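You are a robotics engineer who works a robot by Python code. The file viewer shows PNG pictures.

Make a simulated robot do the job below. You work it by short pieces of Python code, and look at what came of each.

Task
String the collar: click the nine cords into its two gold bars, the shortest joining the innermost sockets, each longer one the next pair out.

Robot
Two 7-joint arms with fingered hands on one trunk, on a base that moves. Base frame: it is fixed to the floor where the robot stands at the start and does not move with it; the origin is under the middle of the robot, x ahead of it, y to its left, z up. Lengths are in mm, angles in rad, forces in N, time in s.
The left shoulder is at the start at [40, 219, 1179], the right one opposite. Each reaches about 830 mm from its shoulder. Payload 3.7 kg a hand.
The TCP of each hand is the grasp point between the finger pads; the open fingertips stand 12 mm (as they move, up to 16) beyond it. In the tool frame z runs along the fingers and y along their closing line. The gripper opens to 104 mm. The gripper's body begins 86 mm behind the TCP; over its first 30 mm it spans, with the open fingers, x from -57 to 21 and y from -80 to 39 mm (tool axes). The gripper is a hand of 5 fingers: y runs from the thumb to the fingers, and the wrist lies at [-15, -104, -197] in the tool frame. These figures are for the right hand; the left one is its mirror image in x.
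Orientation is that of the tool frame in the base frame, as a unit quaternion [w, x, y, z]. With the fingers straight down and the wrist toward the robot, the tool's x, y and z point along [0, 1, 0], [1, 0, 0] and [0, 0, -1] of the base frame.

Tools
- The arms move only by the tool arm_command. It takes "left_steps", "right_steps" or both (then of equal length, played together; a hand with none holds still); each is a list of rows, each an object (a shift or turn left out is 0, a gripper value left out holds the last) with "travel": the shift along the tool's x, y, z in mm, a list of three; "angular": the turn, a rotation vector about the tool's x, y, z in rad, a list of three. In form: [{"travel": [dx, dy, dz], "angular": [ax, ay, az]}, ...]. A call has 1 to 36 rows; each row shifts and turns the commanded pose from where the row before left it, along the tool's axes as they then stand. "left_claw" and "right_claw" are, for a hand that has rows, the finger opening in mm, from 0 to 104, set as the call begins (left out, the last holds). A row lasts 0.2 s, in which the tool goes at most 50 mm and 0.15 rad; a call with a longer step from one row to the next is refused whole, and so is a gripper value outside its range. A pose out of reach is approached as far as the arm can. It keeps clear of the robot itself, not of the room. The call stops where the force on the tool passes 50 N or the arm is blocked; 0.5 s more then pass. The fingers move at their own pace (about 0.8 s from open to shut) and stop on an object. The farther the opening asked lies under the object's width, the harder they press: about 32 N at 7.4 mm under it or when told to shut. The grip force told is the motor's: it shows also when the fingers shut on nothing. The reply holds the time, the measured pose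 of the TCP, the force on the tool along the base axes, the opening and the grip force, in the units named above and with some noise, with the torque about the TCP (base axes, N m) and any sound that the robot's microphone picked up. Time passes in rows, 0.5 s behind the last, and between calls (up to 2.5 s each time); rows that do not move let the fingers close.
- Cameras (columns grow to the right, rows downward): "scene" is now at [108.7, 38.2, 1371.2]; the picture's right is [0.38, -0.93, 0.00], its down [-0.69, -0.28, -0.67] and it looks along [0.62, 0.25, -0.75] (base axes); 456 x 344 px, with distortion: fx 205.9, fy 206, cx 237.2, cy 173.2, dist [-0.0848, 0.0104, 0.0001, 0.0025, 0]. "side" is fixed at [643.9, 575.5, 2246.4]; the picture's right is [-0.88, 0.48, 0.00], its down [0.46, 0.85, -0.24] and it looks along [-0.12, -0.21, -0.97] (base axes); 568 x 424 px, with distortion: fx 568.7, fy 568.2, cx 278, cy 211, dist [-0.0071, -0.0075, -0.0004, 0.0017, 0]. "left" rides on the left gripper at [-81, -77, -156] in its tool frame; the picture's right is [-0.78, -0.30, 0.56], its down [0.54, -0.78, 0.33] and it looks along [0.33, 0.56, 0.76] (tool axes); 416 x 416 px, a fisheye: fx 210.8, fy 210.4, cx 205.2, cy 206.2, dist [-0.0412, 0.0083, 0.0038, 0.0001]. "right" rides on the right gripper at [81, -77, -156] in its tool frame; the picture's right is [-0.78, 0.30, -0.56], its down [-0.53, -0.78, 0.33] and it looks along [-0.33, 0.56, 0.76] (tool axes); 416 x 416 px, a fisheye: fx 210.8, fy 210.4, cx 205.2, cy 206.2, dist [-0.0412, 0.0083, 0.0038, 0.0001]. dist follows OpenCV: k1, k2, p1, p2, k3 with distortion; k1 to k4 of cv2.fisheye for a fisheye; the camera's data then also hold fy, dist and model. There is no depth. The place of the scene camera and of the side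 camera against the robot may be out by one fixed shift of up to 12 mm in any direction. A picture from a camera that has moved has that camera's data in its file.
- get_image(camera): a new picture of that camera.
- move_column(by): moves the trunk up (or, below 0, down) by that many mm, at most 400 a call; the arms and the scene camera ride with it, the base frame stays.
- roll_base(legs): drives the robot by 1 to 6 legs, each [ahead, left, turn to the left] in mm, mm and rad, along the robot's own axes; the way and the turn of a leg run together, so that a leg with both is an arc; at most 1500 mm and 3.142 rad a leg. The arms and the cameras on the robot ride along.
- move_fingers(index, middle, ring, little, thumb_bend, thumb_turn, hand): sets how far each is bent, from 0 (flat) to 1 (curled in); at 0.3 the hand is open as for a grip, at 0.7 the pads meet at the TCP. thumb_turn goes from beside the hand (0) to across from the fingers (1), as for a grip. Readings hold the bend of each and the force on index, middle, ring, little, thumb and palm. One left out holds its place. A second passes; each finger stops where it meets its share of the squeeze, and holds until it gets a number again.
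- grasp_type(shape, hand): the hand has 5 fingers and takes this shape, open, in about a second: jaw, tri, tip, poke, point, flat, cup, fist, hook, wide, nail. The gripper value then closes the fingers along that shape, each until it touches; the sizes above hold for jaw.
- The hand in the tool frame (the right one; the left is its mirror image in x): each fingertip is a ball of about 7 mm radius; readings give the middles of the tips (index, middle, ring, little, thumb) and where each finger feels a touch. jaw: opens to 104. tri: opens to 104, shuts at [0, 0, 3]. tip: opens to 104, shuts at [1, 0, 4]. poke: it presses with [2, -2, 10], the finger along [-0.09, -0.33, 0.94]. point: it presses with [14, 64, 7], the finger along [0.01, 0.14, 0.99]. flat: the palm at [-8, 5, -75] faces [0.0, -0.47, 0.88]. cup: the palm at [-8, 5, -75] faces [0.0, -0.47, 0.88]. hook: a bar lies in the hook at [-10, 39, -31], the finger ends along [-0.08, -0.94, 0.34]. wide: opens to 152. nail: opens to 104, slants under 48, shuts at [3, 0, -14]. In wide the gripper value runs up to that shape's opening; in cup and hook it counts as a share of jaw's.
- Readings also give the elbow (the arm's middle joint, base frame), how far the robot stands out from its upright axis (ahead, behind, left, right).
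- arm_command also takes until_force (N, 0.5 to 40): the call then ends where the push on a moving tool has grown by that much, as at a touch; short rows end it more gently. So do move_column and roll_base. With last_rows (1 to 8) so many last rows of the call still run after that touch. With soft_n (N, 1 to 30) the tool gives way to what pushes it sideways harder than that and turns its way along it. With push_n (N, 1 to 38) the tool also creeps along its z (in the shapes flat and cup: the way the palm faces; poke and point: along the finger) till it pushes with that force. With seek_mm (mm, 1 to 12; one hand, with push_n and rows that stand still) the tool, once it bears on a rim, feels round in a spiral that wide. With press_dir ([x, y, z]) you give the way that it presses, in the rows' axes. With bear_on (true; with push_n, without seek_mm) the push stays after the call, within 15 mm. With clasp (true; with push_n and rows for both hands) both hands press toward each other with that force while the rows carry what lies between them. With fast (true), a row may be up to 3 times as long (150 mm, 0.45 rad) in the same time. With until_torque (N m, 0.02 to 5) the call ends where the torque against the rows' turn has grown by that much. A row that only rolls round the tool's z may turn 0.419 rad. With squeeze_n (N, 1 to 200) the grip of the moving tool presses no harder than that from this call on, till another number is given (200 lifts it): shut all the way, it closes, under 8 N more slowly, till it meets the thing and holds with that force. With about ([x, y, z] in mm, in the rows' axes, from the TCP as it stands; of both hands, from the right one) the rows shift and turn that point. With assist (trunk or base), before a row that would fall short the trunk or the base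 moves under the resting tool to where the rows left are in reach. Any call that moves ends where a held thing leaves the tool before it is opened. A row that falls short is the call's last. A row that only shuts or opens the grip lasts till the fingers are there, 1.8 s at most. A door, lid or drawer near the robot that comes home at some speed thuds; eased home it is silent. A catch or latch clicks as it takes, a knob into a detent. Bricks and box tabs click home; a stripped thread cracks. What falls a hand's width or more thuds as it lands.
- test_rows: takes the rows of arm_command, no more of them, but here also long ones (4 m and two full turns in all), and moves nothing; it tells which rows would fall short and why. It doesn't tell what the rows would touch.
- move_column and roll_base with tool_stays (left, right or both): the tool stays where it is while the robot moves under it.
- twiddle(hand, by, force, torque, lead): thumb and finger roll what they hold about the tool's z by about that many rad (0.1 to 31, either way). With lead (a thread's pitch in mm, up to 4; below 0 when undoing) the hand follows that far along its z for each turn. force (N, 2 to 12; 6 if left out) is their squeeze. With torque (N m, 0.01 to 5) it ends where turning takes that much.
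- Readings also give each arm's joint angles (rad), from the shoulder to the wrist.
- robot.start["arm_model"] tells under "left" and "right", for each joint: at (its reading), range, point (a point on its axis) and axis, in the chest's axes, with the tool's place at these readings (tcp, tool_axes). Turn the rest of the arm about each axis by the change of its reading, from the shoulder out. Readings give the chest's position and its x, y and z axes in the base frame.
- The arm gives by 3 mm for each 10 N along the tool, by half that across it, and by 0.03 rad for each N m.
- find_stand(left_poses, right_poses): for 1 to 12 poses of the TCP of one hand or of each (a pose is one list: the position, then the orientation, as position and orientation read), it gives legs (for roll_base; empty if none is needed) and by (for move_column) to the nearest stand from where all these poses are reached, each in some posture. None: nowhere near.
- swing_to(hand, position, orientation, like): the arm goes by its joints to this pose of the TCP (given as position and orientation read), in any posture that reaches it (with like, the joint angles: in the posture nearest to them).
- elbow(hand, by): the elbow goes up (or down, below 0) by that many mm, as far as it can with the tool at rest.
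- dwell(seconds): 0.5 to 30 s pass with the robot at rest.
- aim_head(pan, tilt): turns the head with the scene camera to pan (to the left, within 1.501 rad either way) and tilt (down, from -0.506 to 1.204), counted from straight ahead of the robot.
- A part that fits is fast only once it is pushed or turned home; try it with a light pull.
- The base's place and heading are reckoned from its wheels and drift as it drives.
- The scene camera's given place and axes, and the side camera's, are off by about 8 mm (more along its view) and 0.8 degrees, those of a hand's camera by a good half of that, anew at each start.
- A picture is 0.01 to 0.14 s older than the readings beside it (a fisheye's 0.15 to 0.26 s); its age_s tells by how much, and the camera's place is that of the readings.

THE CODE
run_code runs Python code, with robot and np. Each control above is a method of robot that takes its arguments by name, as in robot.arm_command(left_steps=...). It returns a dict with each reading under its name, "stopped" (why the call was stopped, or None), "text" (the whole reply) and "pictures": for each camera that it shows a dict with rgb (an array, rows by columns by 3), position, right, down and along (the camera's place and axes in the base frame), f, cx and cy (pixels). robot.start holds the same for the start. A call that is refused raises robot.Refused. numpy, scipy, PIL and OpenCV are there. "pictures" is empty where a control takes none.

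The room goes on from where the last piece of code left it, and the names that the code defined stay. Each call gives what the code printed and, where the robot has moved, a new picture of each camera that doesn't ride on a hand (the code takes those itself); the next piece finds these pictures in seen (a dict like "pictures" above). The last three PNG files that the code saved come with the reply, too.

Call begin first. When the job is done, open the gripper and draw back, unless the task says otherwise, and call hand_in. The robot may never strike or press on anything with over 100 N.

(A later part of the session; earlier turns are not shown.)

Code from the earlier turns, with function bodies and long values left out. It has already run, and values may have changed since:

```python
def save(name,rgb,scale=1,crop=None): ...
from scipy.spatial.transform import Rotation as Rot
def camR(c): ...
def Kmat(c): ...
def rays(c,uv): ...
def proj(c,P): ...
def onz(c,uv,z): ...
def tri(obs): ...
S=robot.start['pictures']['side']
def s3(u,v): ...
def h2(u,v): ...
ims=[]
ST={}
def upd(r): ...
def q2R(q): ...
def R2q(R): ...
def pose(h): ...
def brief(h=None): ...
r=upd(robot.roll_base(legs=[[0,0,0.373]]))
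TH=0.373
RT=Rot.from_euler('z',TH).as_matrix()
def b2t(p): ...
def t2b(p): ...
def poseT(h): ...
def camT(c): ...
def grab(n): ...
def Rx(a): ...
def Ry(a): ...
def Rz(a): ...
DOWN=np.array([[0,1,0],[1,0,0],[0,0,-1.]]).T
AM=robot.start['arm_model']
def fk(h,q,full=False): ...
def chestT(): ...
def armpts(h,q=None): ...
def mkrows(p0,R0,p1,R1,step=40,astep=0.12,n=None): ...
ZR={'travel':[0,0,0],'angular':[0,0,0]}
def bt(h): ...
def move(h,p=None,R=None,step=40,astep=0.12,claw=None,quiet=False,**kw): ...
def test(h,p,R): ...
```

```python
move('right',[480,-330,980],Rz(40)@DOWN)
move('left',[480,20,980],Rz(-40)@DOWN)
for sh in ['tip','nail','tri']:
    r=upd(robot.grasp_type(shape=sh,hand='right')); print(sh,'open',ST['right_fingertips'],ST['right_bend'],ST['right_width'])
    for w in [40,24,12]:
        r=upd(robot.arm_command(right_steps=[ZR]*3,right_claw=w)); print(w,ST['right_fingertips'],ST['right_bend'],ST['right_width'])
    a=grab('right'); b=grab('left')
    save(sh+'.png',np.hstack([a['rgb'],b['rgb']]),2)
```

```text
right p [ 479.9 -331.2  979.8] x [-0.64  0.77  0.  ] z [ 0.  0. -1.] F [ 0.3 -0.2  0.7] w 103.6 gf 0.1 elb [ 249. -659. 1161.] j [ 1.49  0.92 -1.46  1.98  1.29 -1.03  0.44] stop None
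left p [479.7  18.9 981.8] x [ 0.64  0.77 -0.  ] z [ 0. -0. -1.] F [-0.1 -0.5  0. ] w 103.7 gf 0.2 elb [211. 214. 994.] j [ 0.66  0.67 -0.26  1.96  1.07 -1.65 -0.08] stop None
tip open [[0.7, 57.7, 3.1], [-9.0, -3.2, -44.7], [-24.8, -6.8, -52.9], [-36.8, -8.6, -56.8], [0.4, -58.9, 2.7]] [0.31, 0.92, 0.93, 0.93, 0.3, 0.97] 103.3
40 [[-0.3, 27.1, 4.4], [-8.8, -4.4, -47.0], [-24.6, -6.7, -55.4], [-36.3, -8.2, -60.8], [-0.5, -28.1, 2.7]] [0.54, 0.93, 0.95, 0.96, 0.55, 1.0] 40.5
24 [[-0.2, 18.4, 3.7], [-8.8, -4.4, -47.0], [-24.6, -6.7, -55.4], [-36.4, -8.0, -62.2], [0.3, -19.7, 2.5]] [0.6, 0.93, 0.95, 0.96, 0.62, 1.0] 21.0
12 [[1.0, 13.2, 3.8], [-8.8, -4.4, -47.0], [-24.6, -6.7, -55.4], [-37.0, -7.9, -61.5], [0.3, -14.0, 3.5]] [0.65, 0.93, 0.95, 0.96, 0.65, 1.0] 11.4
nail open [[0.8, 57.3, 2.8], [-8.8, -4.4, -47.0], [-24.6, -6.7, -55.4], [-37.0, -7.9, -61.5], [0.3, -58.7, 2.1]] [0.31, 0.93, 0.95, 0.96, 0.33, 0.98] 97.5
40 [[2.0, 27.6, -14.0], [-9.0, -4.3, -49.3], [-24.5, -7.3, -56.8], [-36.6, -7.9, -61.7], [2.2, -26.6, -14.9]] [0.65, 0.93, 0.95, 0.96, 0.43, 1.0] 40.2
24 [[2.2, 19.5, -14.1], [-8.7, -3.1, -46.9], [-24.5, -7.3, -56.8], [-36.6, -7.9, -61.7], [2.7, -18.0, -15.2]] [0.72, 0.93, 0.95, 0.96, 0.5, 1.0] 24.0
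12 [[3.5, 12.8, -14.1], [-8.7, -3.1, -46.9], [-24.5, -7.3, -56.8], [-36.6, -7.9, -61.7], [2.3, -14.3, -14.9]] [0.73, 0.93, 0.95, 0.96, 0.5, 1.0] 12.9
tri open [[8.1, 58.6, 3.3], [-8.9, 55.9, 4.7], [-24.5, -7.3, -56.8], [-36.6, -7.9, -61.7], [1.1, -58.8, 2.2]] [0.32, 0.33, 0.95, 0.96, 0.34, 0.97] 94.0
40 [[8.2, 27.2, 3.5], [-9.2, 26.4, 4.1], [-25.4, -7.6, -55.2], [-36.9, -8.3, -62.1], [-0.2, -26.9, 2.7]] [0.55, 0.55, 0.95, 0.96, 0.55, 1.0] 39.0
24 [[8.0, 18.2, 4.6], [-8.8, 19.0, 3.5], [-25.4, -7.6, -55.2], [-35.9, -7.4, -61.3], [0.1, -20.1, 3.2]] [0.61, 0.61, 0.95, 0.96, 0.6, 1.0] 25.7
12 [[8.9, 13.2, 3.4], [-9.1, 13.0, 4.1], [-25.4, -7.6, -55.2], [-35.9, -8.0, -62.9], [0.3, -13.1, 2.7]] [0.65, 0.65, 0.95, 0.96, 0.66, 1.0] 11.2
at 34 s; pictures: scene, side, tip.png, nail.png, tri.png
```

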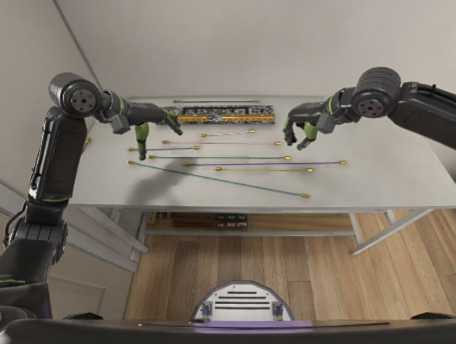

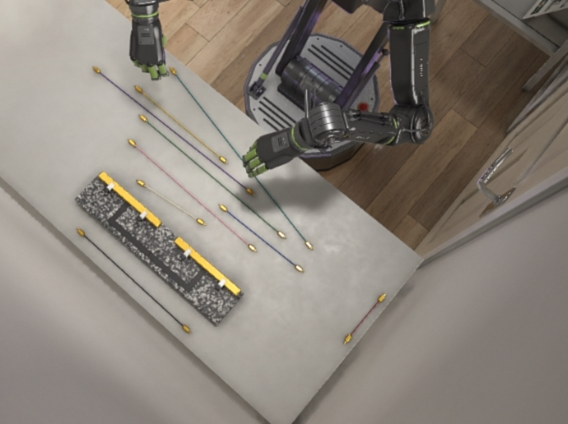

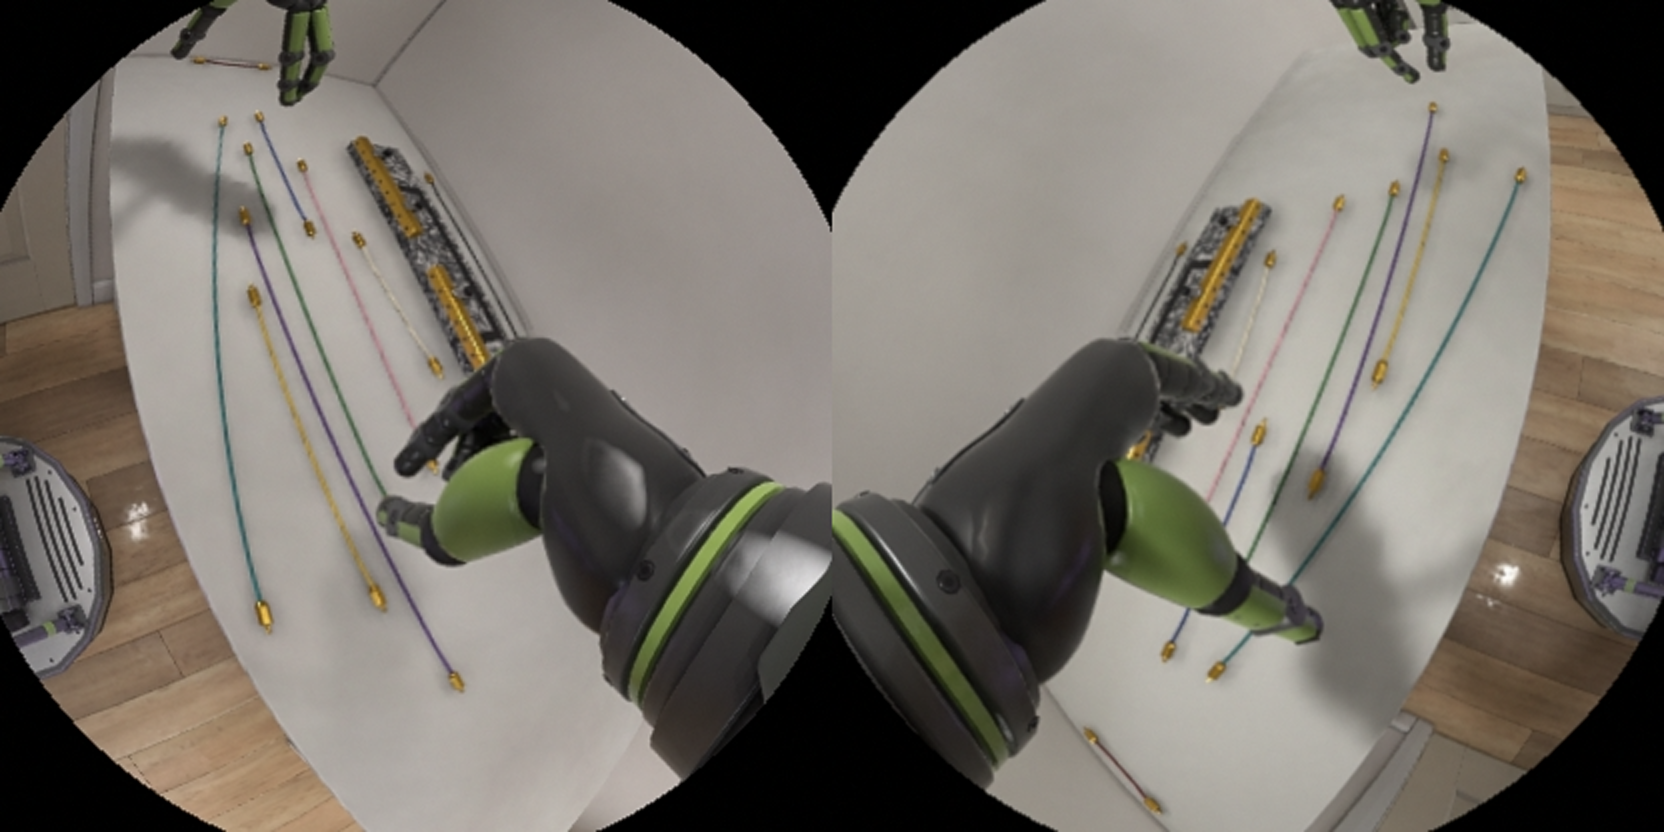

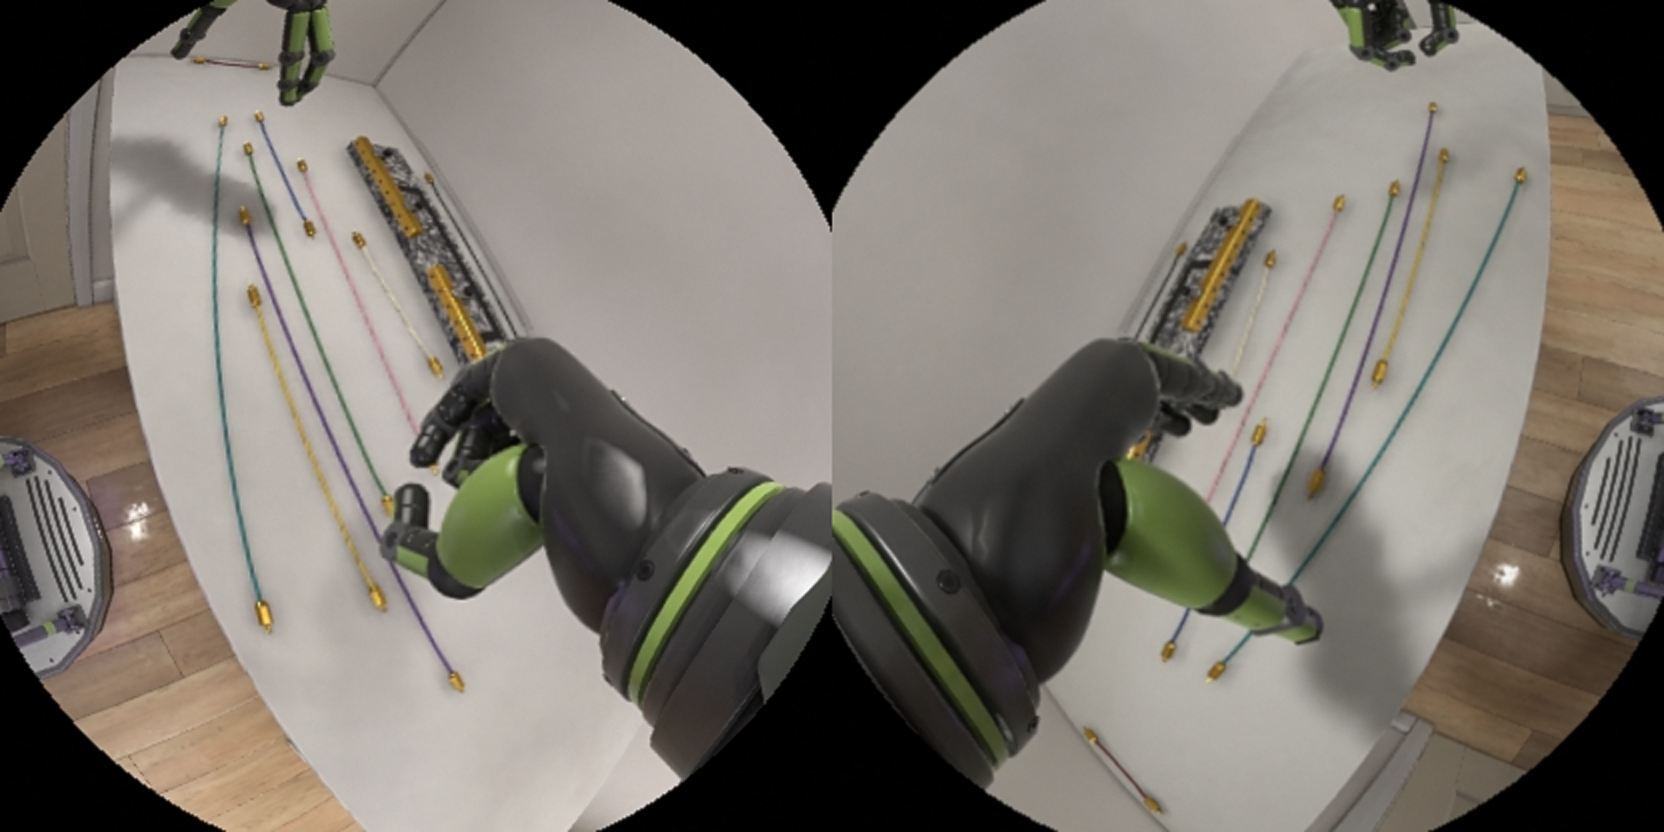

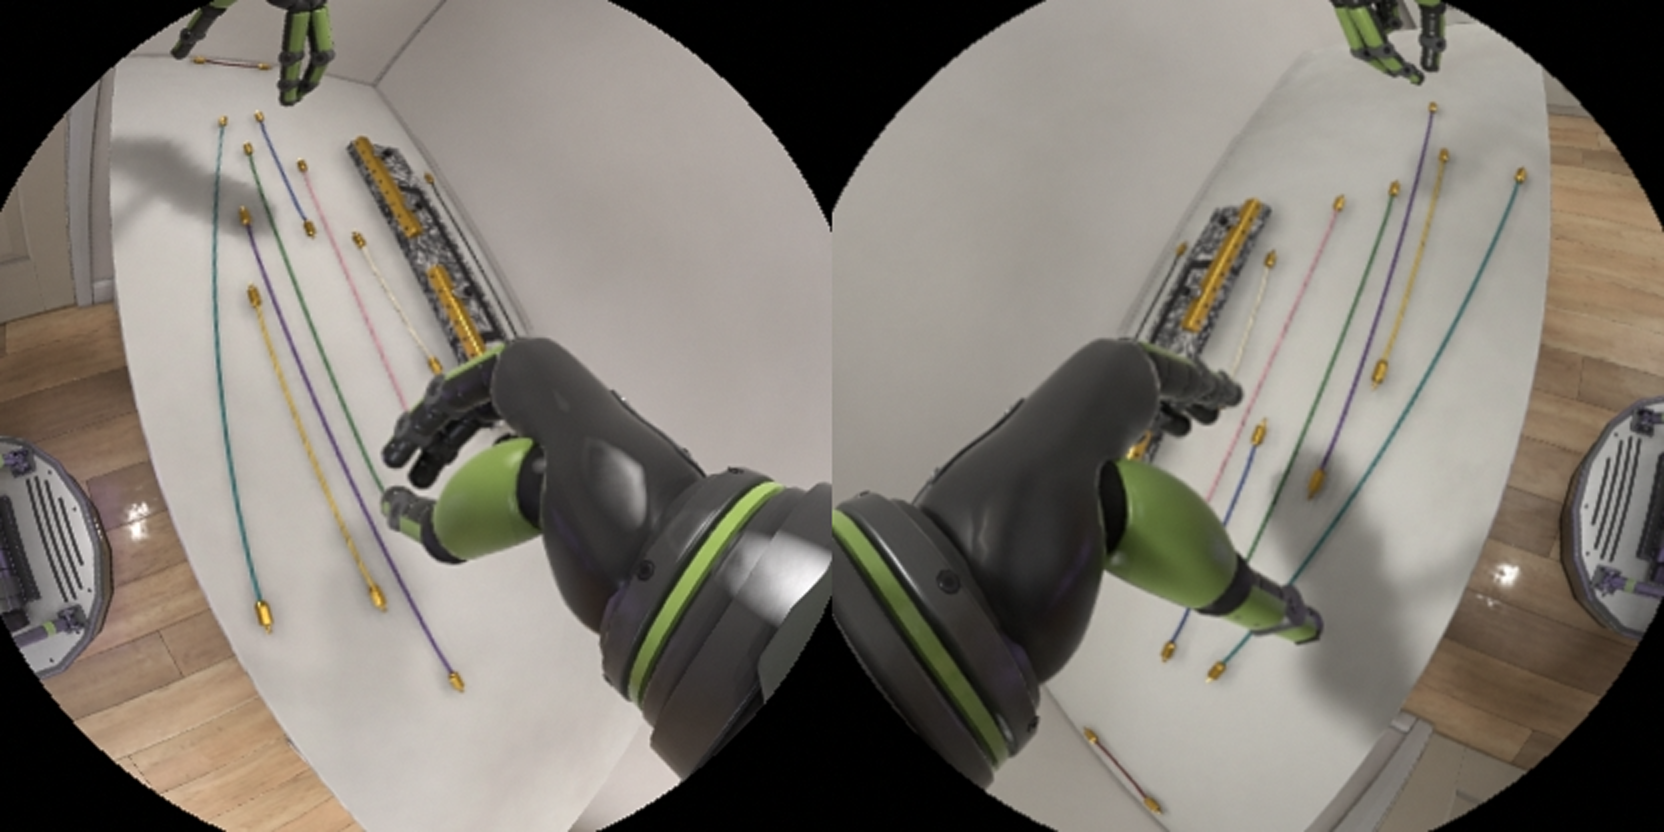

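```python
c1=camT(ims[1]); c2=grab('scene')
save('a.png',c1['rgb'],4,(120,140,456,260)); save('b.png',c2['rgb'],4,(40,180,456,330))
```

```text
at 34 s; pictures: a.png, b.png
```

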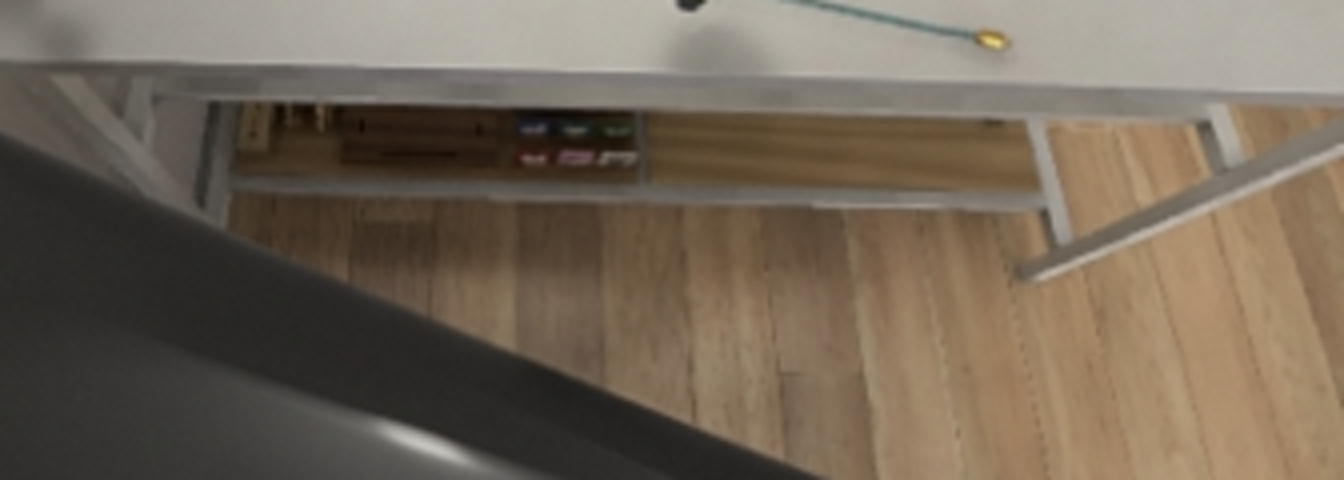

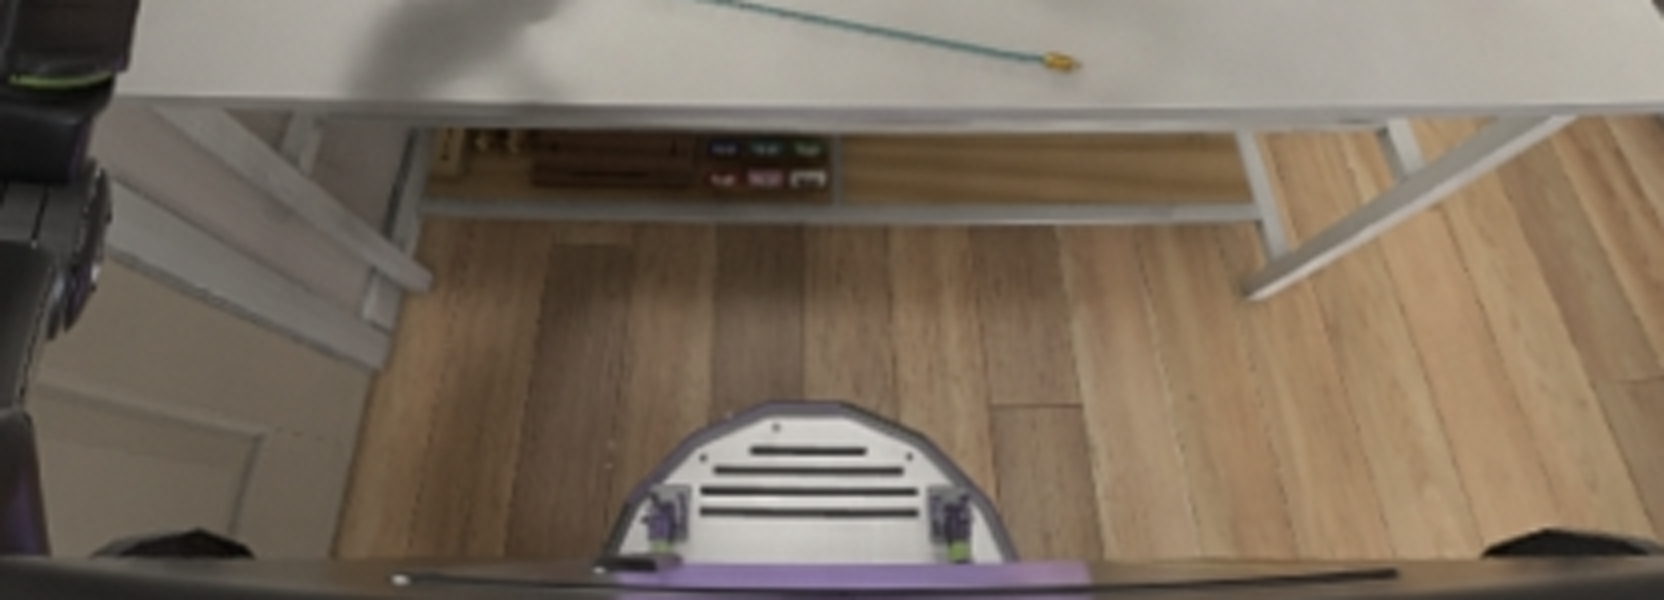

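```python
def un(u,v,s,x0=0,y0=0): return ((u+.5)/s-.5+x0,(v+.5)/s-.5+y0)
print('shelf corner',tri([(c1,un(1043,208,4,120,140)),(c2,un(1258,220,4,40,180))]))
print('shelf corner L',tri([(c1,un(232,190,4,120,140)),(c2,un(424,215,4,40,180))]))
print('feet',onz(c2,[un(1250,298,4,40,180),un(428,290,4,40,180),un(392,330,4,40,180),un(385,368,4,40,180),un(335,550,4,40,180)],0))
print('base front',onz(c2,[un(810,402,4,40,180)],250))
print('table front',onz(c2,[un(120,97,4,40,180),un(1600,103,4,40,180)],798))
c3=camT(ims[3])
print('corner',tri([(c3,un(1037-775,925-585,1.7)),(c2,(109,99))]))
print(onz(c2,[(109,99)],798), onz(c3,[un(1037-775,925-585,1.7)],798))
```

```text
shelf corner (array([ 523.22, -936.27,  111.34]), [0.28732697857269907, 0.2873269785726556])
shelf corner L (array([543.47, 392.83,  83.2 ]), [1.2741974720517324, 1.2741974720517057])
feet [[ 430.24 -948.3     0.  ]
 [ 444.37  394.2     0.  ]
 [ 379.46  439.3     0.  ]
 [ 321.79  436.46    0.  ]
 [  71.87  451.52    0.  ]]
base front [[ 254.76 -222.99  250.  ]]
table front [[ 388.68  342.46  798.  ]
 [ 382.54 -856.35  798.  ]]
corner (array([977.94, 441.59, 780.92]), [1.7291439210834925, 1.7291439210833033])
[[949.49 421.76 798.  ]] [[957.59 429.92 798.  ]]
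at 34 s; pictures: none, as the robot has not moved
```

```python
upd(robot.grasp_type(shape='tip',hand='right')); upd(robot.grasp_type(shape='tip',hand='left'))
r=upd(robot.roll_base(legs=[[165,90,0]])); bt('left');bt('right'); print(chestT(), ST['robot x, y, heading'])
upd(robot.aim_head(pan=0,tilt=0.95))
```

```text
left p [642.3 112.8 981.9] x [0.65 0.76 0.  ] z [ 0.  0. -1.] F [-0.2  0.7 -0.4] w 97.5 gf 0.1 elb [375. 304. 994.] j [ 0.66  0.67 -0.26  1.96  1.07 -1.66 -0.08] stop None
right p [ 644.7 -238.8  978.9] x [-0.64  0.77  0.  ] z [-0.  0. -1.] F [-0.4  0.6  0.6] w 96.7 gf 0.1 elb [ 415. -567. 1164.] j [ 1.48  0.92 -1.47  1.99  1.28 -1.03  0.44] stop None
(array([ 167.31, -106.17, 1179.1 ]), array([[ 1., -0.,  0.],
       [ 0.,  1.,  0.],
       [-0., -0.,  1.]])) [192.8, -39.6, 0.377]
at 39 s; pictures: scene, side
```

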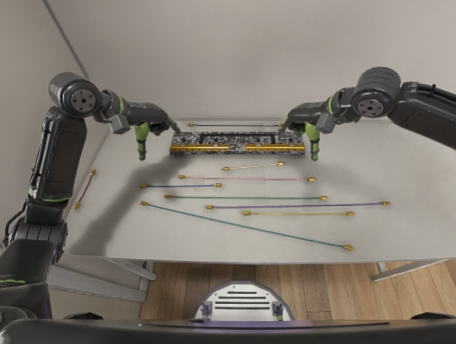

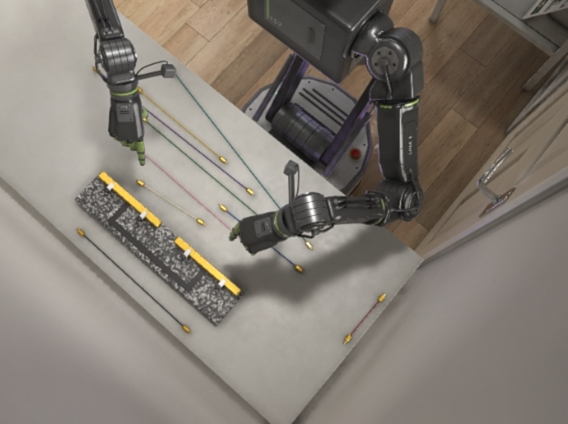

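```python
def sg(h): return 1 if h=='right' else -1
def keypts(h,p,R):
    s=sg(h)
    K={'cam':[81*s,-77,-156],'wrist':[-15*s,-104,-197],'idx':[0,58,3],'thumb':[0,-59,3],'b1':[24*s,65,-60],'b2':[24*s,-80,-100],'b3':[-58*s,40,-60],'b4':[-58*s,-80,-100]}
    return {k:(np.array(p)+R@np.array(v)).round(0) for k,v in K.items()}
def INS(h,pitch=0,roll=0,yaw=0):
    # pinch across the plug, pin toward +u (yaw 0); pitch tilts fingers toward the pin; roll lifts the index side
    s=sg(h)
    return Rz(yaw)@Rx(s*roll)@Ry(-pitch)@Rz(90*s)@DOWN
Rr=INS('right',55,0,-25); print(Rr.round(2))
pr=np.array([780,-130,900.])
print(keypts('right',pr,Rr)); print(test('right',pr,Rr))
move('left',[560,170,980],Rz(-20)@DOWN)
```

```text
[[-0.52  0.42  0.74]
 [ 0.24  0.91 -0.35]
 [-0.82  0.   -0.57]]
{'cam': array([ 590., -126.,  923.]), 'wrist': array([ 598., -160., 1025.]), 'idx': array([807., -78., 898.]), 'thumb': array([ 757., -185.,  898.]), 'b1': array([750., -45., 915.]), 'b2': array([ 659., -162.,  938.]), 'b3': array([783., -87., 982.]), 'b4': array([ 702., -182., 1005.])}
every row is in reach
right fingertips at the last pose, as now bent (base frame): [[779.0, 220.0, 899.0], [740.0, 162.0, 935.0], [742.0, 159.0, 952.0], [743.0, 158.0, 965.0], [771.0, 105.0, 899.0]]
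left p [561.9 168.3 978.5] x [ 0.34  0.94 -0.  ] z [-0. -0. -1.] F [ 0.4  0.1 -0.1] w 97.5 gf 0.0 elb [288. 351. 989.] j [ 0.31  0.85  0.03  2.31  1.02 -1.68  0.28] stop None
at 43 s; pictures: scene, side
```

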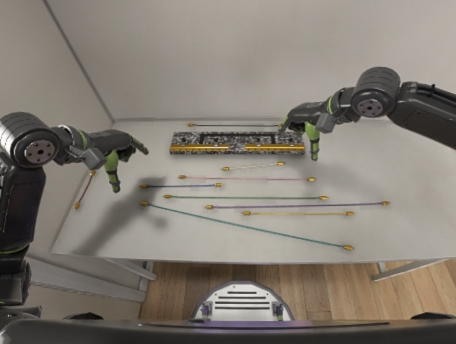

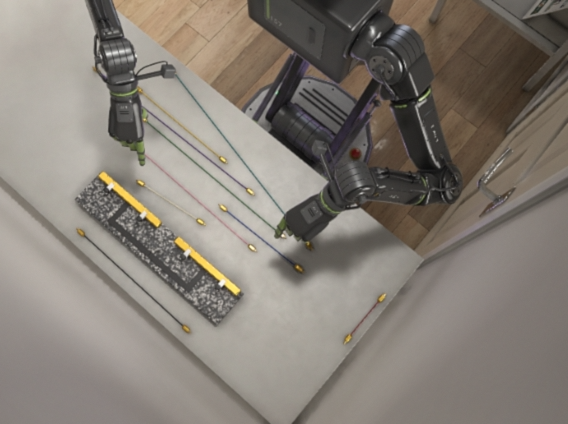

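```python
c0=camT(ims[0]); ST_=camT(S)
print('handle tip',tri([(c0,un(290,354,1.7)),(ST_,(503,152))]))
print('handle neck',tri([(c0,un(358,322,1.7)),(ST_,(480,182))]))
print('plate',tri([(c0,un(345,275,1.7)),(ST_,(512,192))]))
move('right',pr,Rr)
A=grab('right'); save('a.png',A['rgb'],3)
save('b.png',S['rgb'],6,(440,120,560,240))
```

```text
handle tip (array([ 141.22,  404.93, 1029.29]), [0.4710703497819529, 0.4710703497819931])
handle neck (array([ 240.1 ,  402.  , 1035.42]), [4.6373375340579965, 4.637337534057994])
plate (array([ 246.98,  456.27, 1087.68]), [13.293747782187998, 13.293747782188198])
right p [ 779.4 -128.4  901.5] x [-0.52  0.24 -0.82] z [ 0.74 -0.35 -0.58] F [0.2 0.5 0.2] w 96.7 gf 0.0 elb [ 498. -424. 1106.] j [ 1.34  0.38 -1.75  1.62  0.18 -0.94  0.36] stop None
at 48 s; pictures: scene, side, a.png, b.png
```

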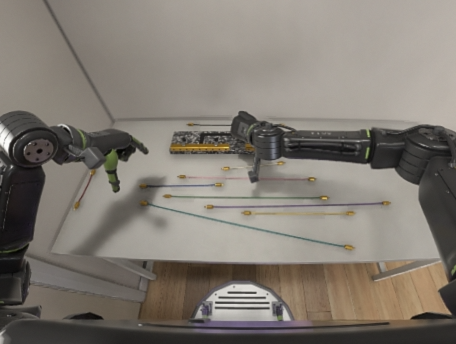

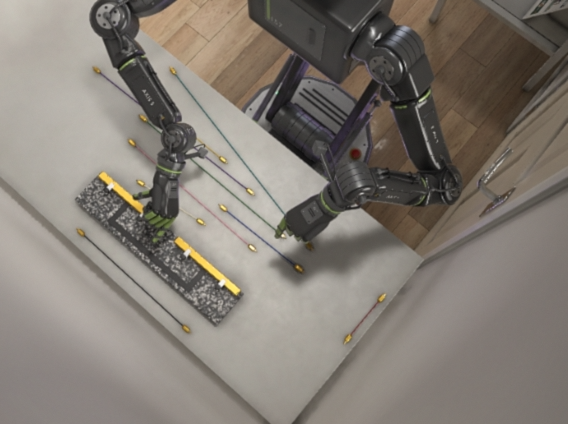

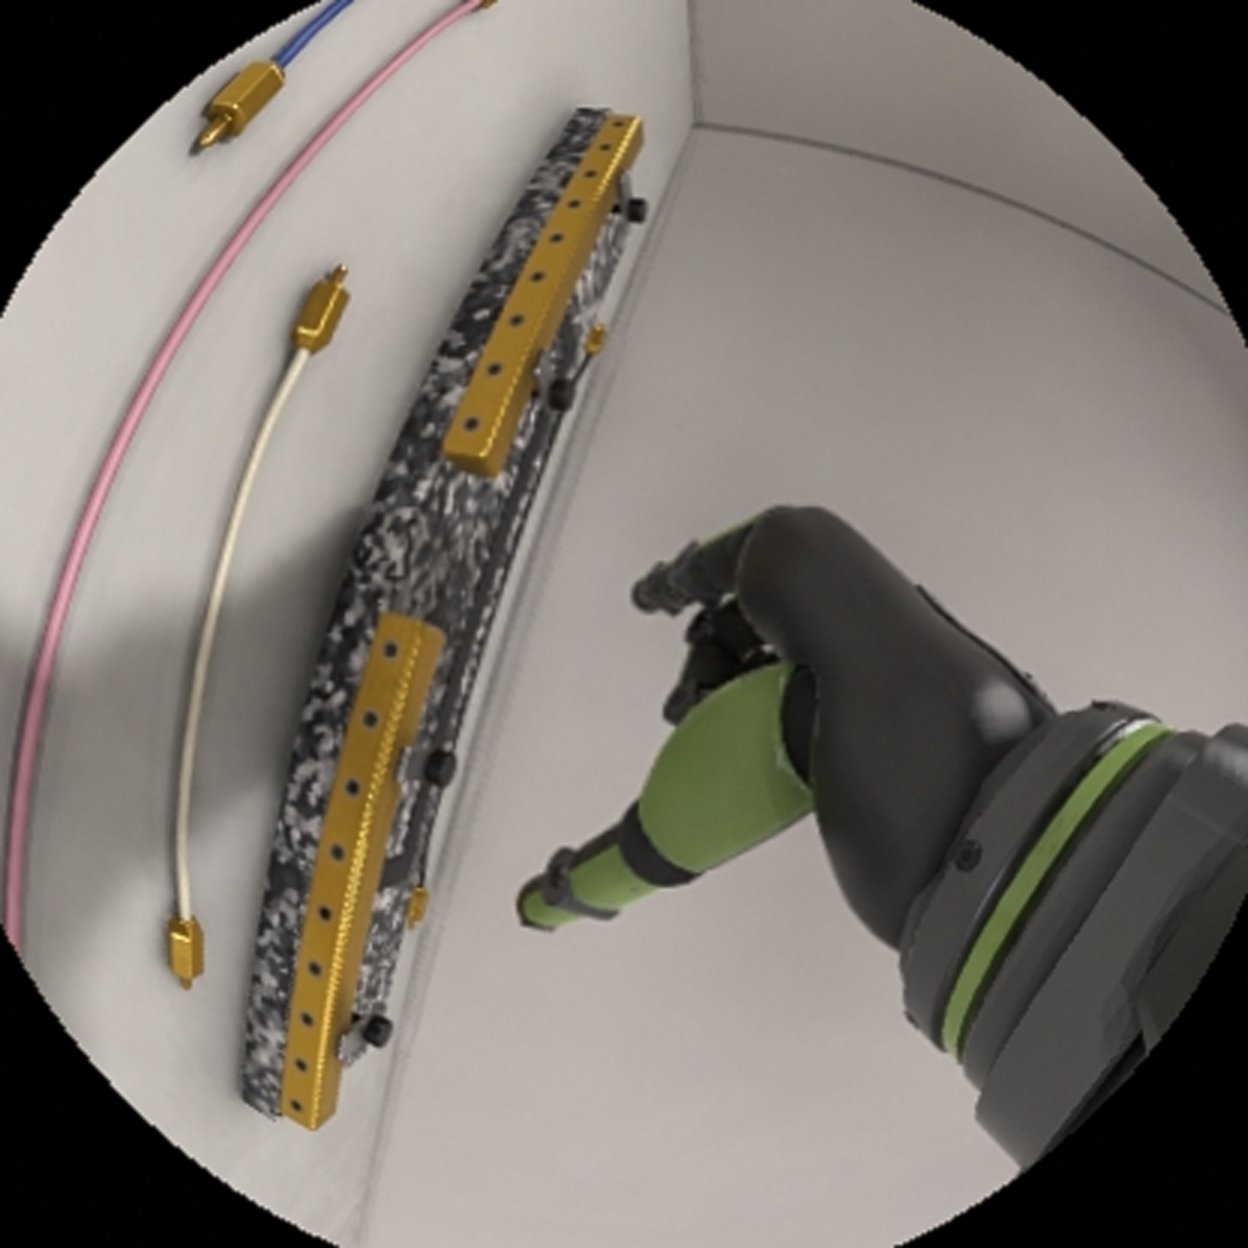

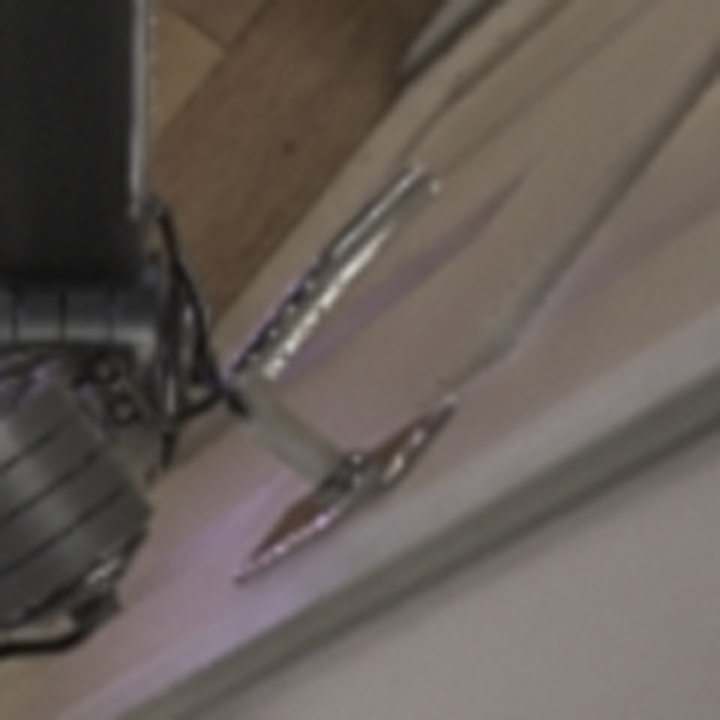

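```python
move('left',[600,150,1000],Rz(-15)@DOWN)
upd(robot.elbow(hand='left',by=-40)); bt('left')
save('a.png',A['rgb'],10,(50,5,140,130))
save('b.png',A['rgb'],8,(45,190,160,385))
```

```text
left p [ 599.5  150.1 1002.3] x [ 0.26  0.97 -0.  ] z [ 0.01 -0.   -1.  ] F [ 0.3 -0.4  0.6] w 97.5 gf 0.0 elb [ 339.  340. 1004.] j [ 0.57  0.82 -0.19  2.22  0.94 -1.74  0.42] stop None
left p [ 599.5  150.  1001.9] x [ 0.26  0.97 -0.  ] z [ 0.01 -0.   -1.  ] F [-0.5 -1.2 -0.2] w 97.5 gf 0.1 elb [352. 295. 968.] j [ 0.54  0.62 -0.06  2.22  0.83 -1.9   0.28] stop None
at 52 s; pictures: scene, side, a.png, b.png
```

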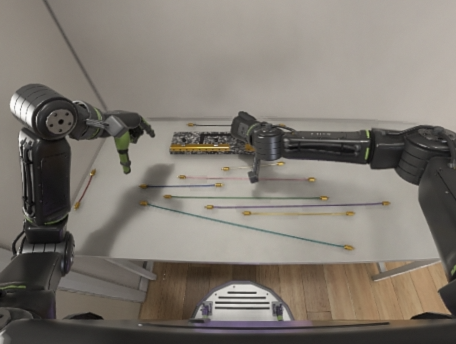

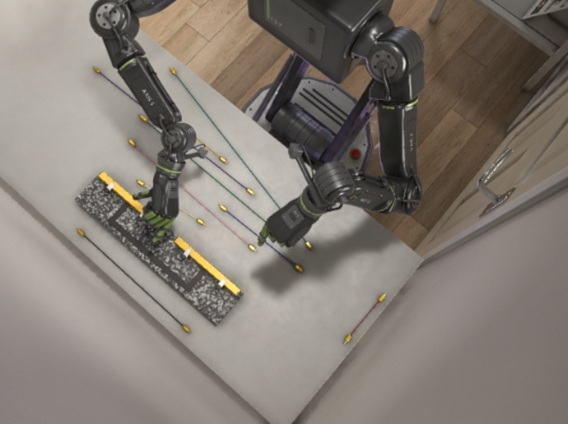

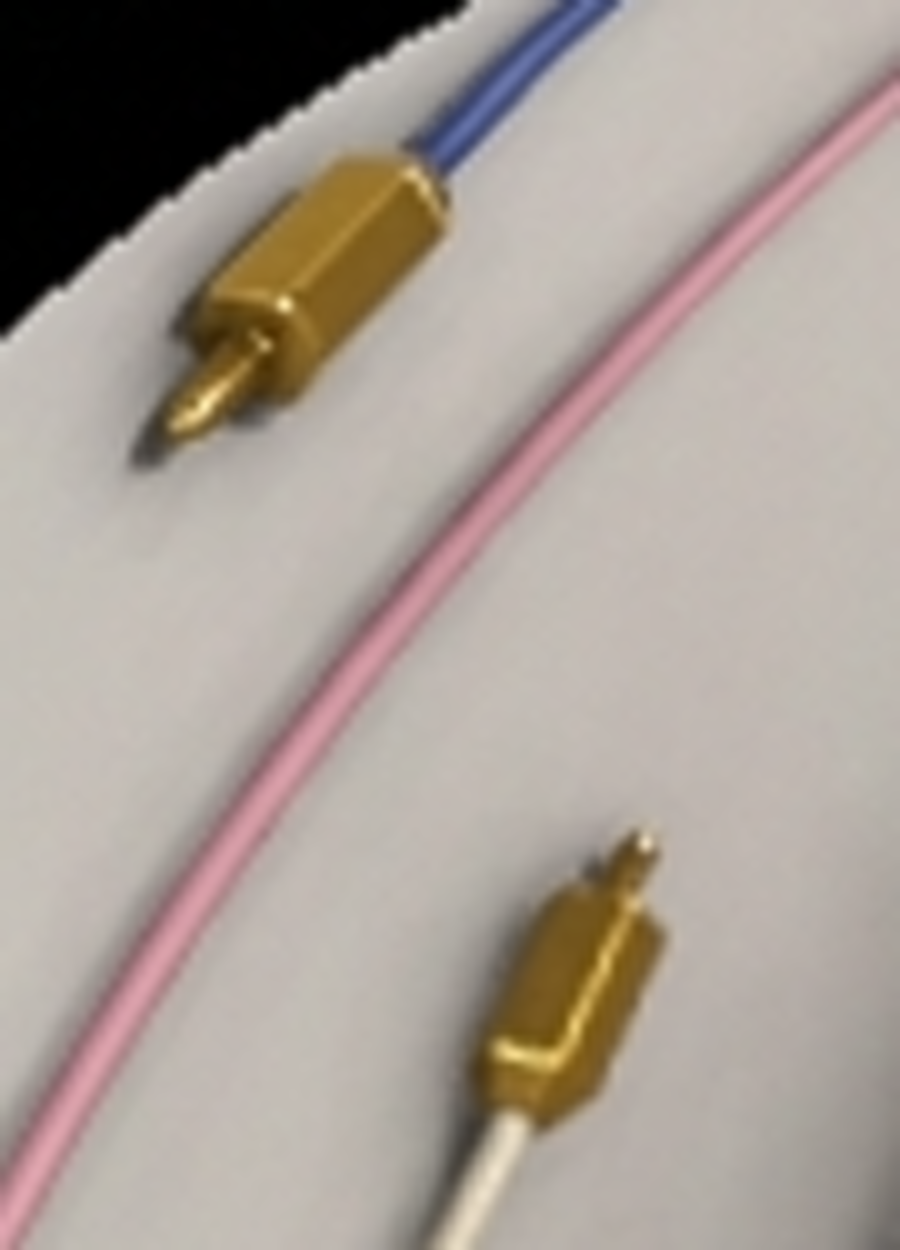

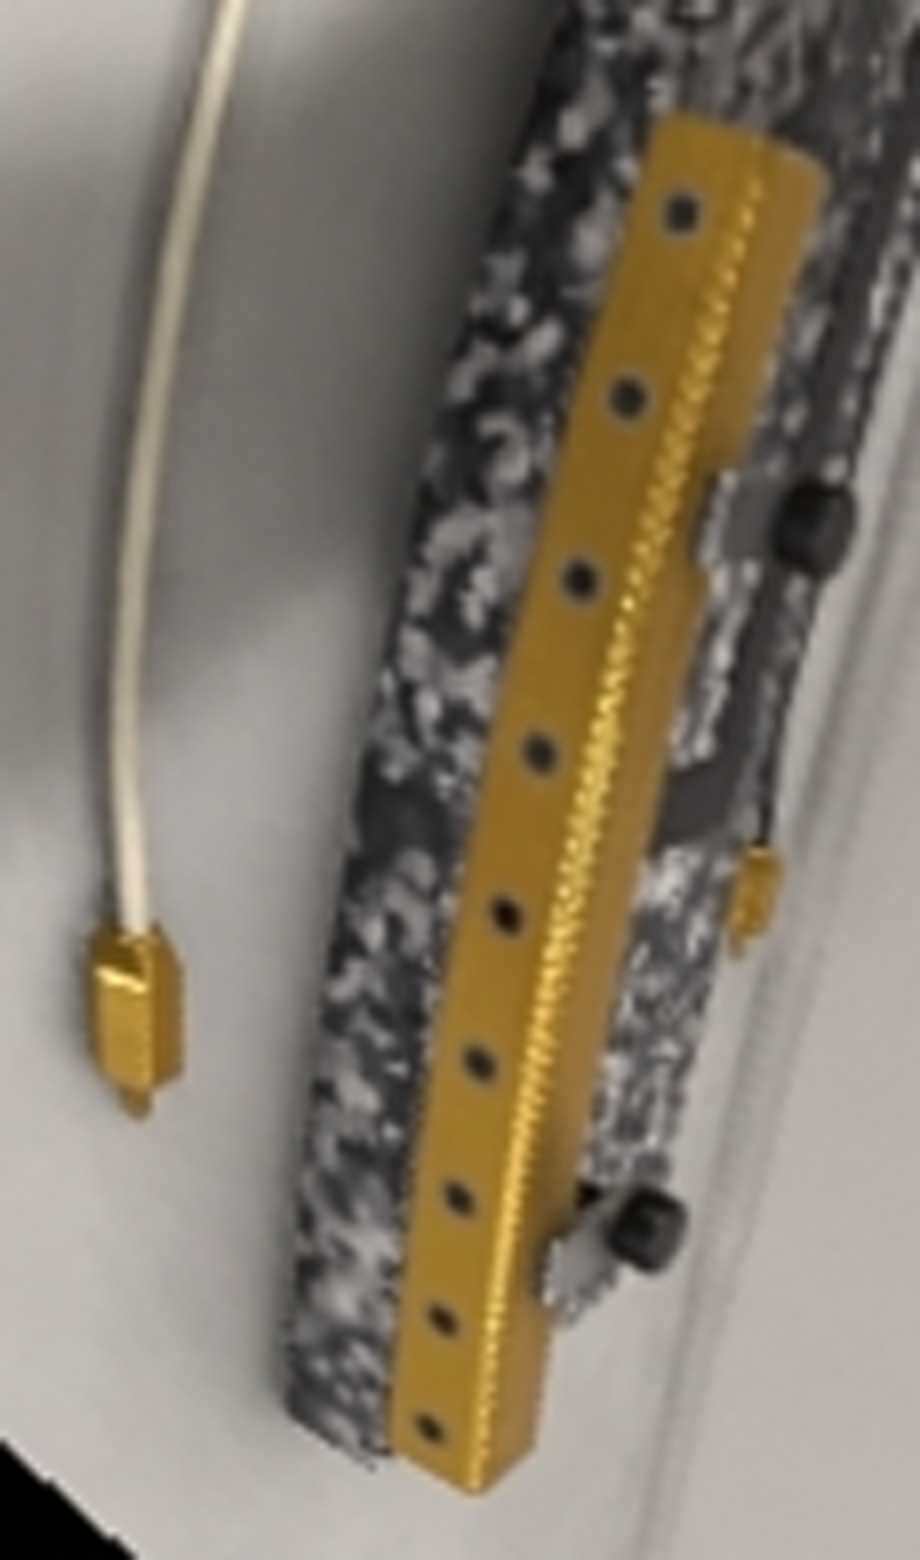

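```python
VR=[]
def view(h,p,R,store):
    move(h,p,R,quiet=True); upd(robot.dwell(seconds=0.5))
    c=grab(h); c['tp'],c['tR']=poseT(h); store.append(c); return c
A['tp'],A['tR']=poseT('right'); 
plist=[([780,-130,900],INS('right',55,0,-25)),([800,-230,900],INS('right',60,0,-10)),([790,-20,900],INS('right',55,-10,-15)),([760,-100,890],INS('right',35,20,0)),([720,-200,880],INS('right',30,0,0)),([700,-280,890],INS('right',20,25,10)),([690,-260,900],INS('right',15,0,-45)),([640,-200,880],INS('right',0,0,-85)),([690,-150,930],INS('right',35,-30,-50)),([700,-80,880],INS('right',30,30,-5))]
for p,R in plist:
    k=keypts('right',p,R); print(min(v[2] for v in k.values()),test('right',p,R).split('\n')[0])
```

```text
898.0 every row is in reach
898.0 every row is in reach
888.0 every row is in reach
868.0 every row is in reach
877.0 every row is in reach
863.0 every row is in reach
897.0 every row is in reach
877.0 every row is in reach
899.0 every row is in reach
848.0 every row is in reach
at 55 s; pictures: scene, side
```

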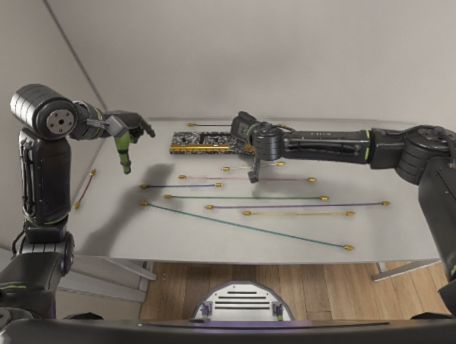

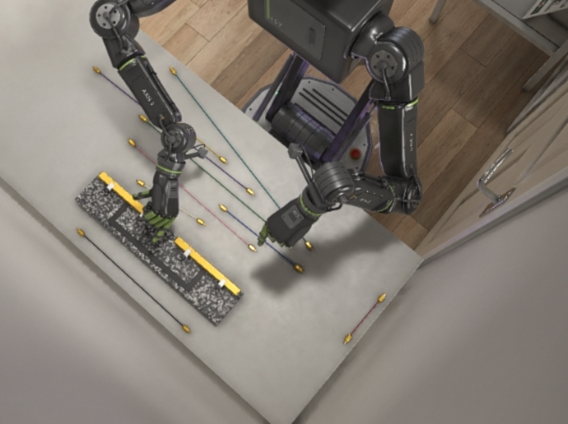

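```python
plist[3]=([750,-100,910],plist[3][1]); plist[9]=([690,-80,900],plist[9][1]); plist[5]=([690,-280,900],plist[5][1]); plist[4]=([710,-200,890],plist[4][1])
for p,R in plist: view('right',p,R,VR); bt('right')
def sheet(name,ims,cols,scale=1):
    ims=list(ims); 
    while len(ims)%cols: ims.append(np.zeros_like(ims[0]))
    save(name,np.vstack([np.hstack(ims[i:i+cols]) for i in range(0,len(ims),cols)]),scale)
sheet('a.png',[c['rgb'] for c in VR],4,1.1)
```

```text
right p [ 780.4 -129.7  900.5] x [-0.52  0.24 -0.82] z [ 0.74 -0.35 -0.58] F [ 0.7  0.4 -0.8] w 96.7 gf 0.2 elb [ 497. -426. 1105.] j [ 1.33  0.39 -1.75  1.62  0.17 -0.93  0.36] stop None
right p [ 801.8 -232.3  899.5] x [-0.49  0.08 -0.87] z [ 0.85 -0.15 -0.5 ] F [ 0.3  0.4 -1.2] w 96.7 gf 0.1 elb [ 446. -522. 1119.] j [ 1.33  0.72 -1.78  1.63  0.   -0.4   0.27] stop None
right p [786.  -16.9 899.8] x [-0.59  0.01 -0.81] z [ 0.77 -0.3  -0.56] F [-0.6 -1.   0.2] w 96.7 gf 0.0 elb [ 522. -321. 1134.] j [ 1.46  0.04 -1.87  1.32  0.46 -0.83  0.16] stop None
right p [ 750.7 -102.   910.2] x [-0.82  0.2  -0.54] z [ 0.57  0.28 -0.77] F [ 0.2  0.1 -1. ] w 96.7 gf 0.1 elb [ 490. -467. 1166.] j [ 1.55  0.52 -2.02  1.51  0.78  0.06  0.15] stop None
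right p [ 710.7 -200.3  890.7] x [-0.87  0.   -0.5 ] z [ 0.5  -0.   -0.87] F [-0.3  0.6 -0.4] w 96.7 gf 0.0 elb [ 479. -458. 1274.] j [ 1.95  0.47 -2.54  1.7   0.81  0.05  0.29] stop None
right p [ 689.6 -278.1  899.6] x [-0.95 -0.02 -0.31] z [ 0.27  0.45 -0.85] F [-1.  -0.3  0. ] w 96.7 gf 0.2 elb [ 441. -540. 1198.] j [ 1.7   0.79 -2.34  1.34  0.21  0.88  0.74] stop None
right p [ 691.  -261.7  901.3] x [-0.68  0.68 -0.26] z [ 0.18 -0.18 -0.97] F [ 1.9 -0.   0.1] w 96.7 gf 0.0 elb [ 385. -478.  963.] j [ 0.64  0.53 -0.56  1.88 -2.47  1.4   2.98] stop None
right p [ 669.  -236.2  889.8] x [-0.47  0.87 -0.14] z [ 0.08 -0.11 -0.99] F [-0.3  0.2  0.5] w 96.7 gf 0.0 elb [ 358. -374.  905.] j [ 0.45  0.17 -0.3   1.95 -2.85  1.63  3.02] stop None
right p [ 672.5 -226.1  896.3] x [-0.53  0.82 -0.2 ] z [ 0.07 -0.2  -0.98] F [ 0.7 -0.2  0.2] w 96.7 gf 0.1 elb [ 378. -373.  918.] j [ 0.53  0.18 -0.38  1.9  -2.86  1.69  3.  ] stop None
right p [689.3 -81.3 900.2] x [-0.84  0.33 -0.43] z [ 0.54  0.39 -0.75] F [-0.1  0.3  0.2] w 96.7 gf 0.0 elb [ 352. -400.  908.] j [ 0.43  0.26 -0.51  1.73 -2.06  0.84  2.08] stop None
at 81 s; pictures: scene, side, a.png
```

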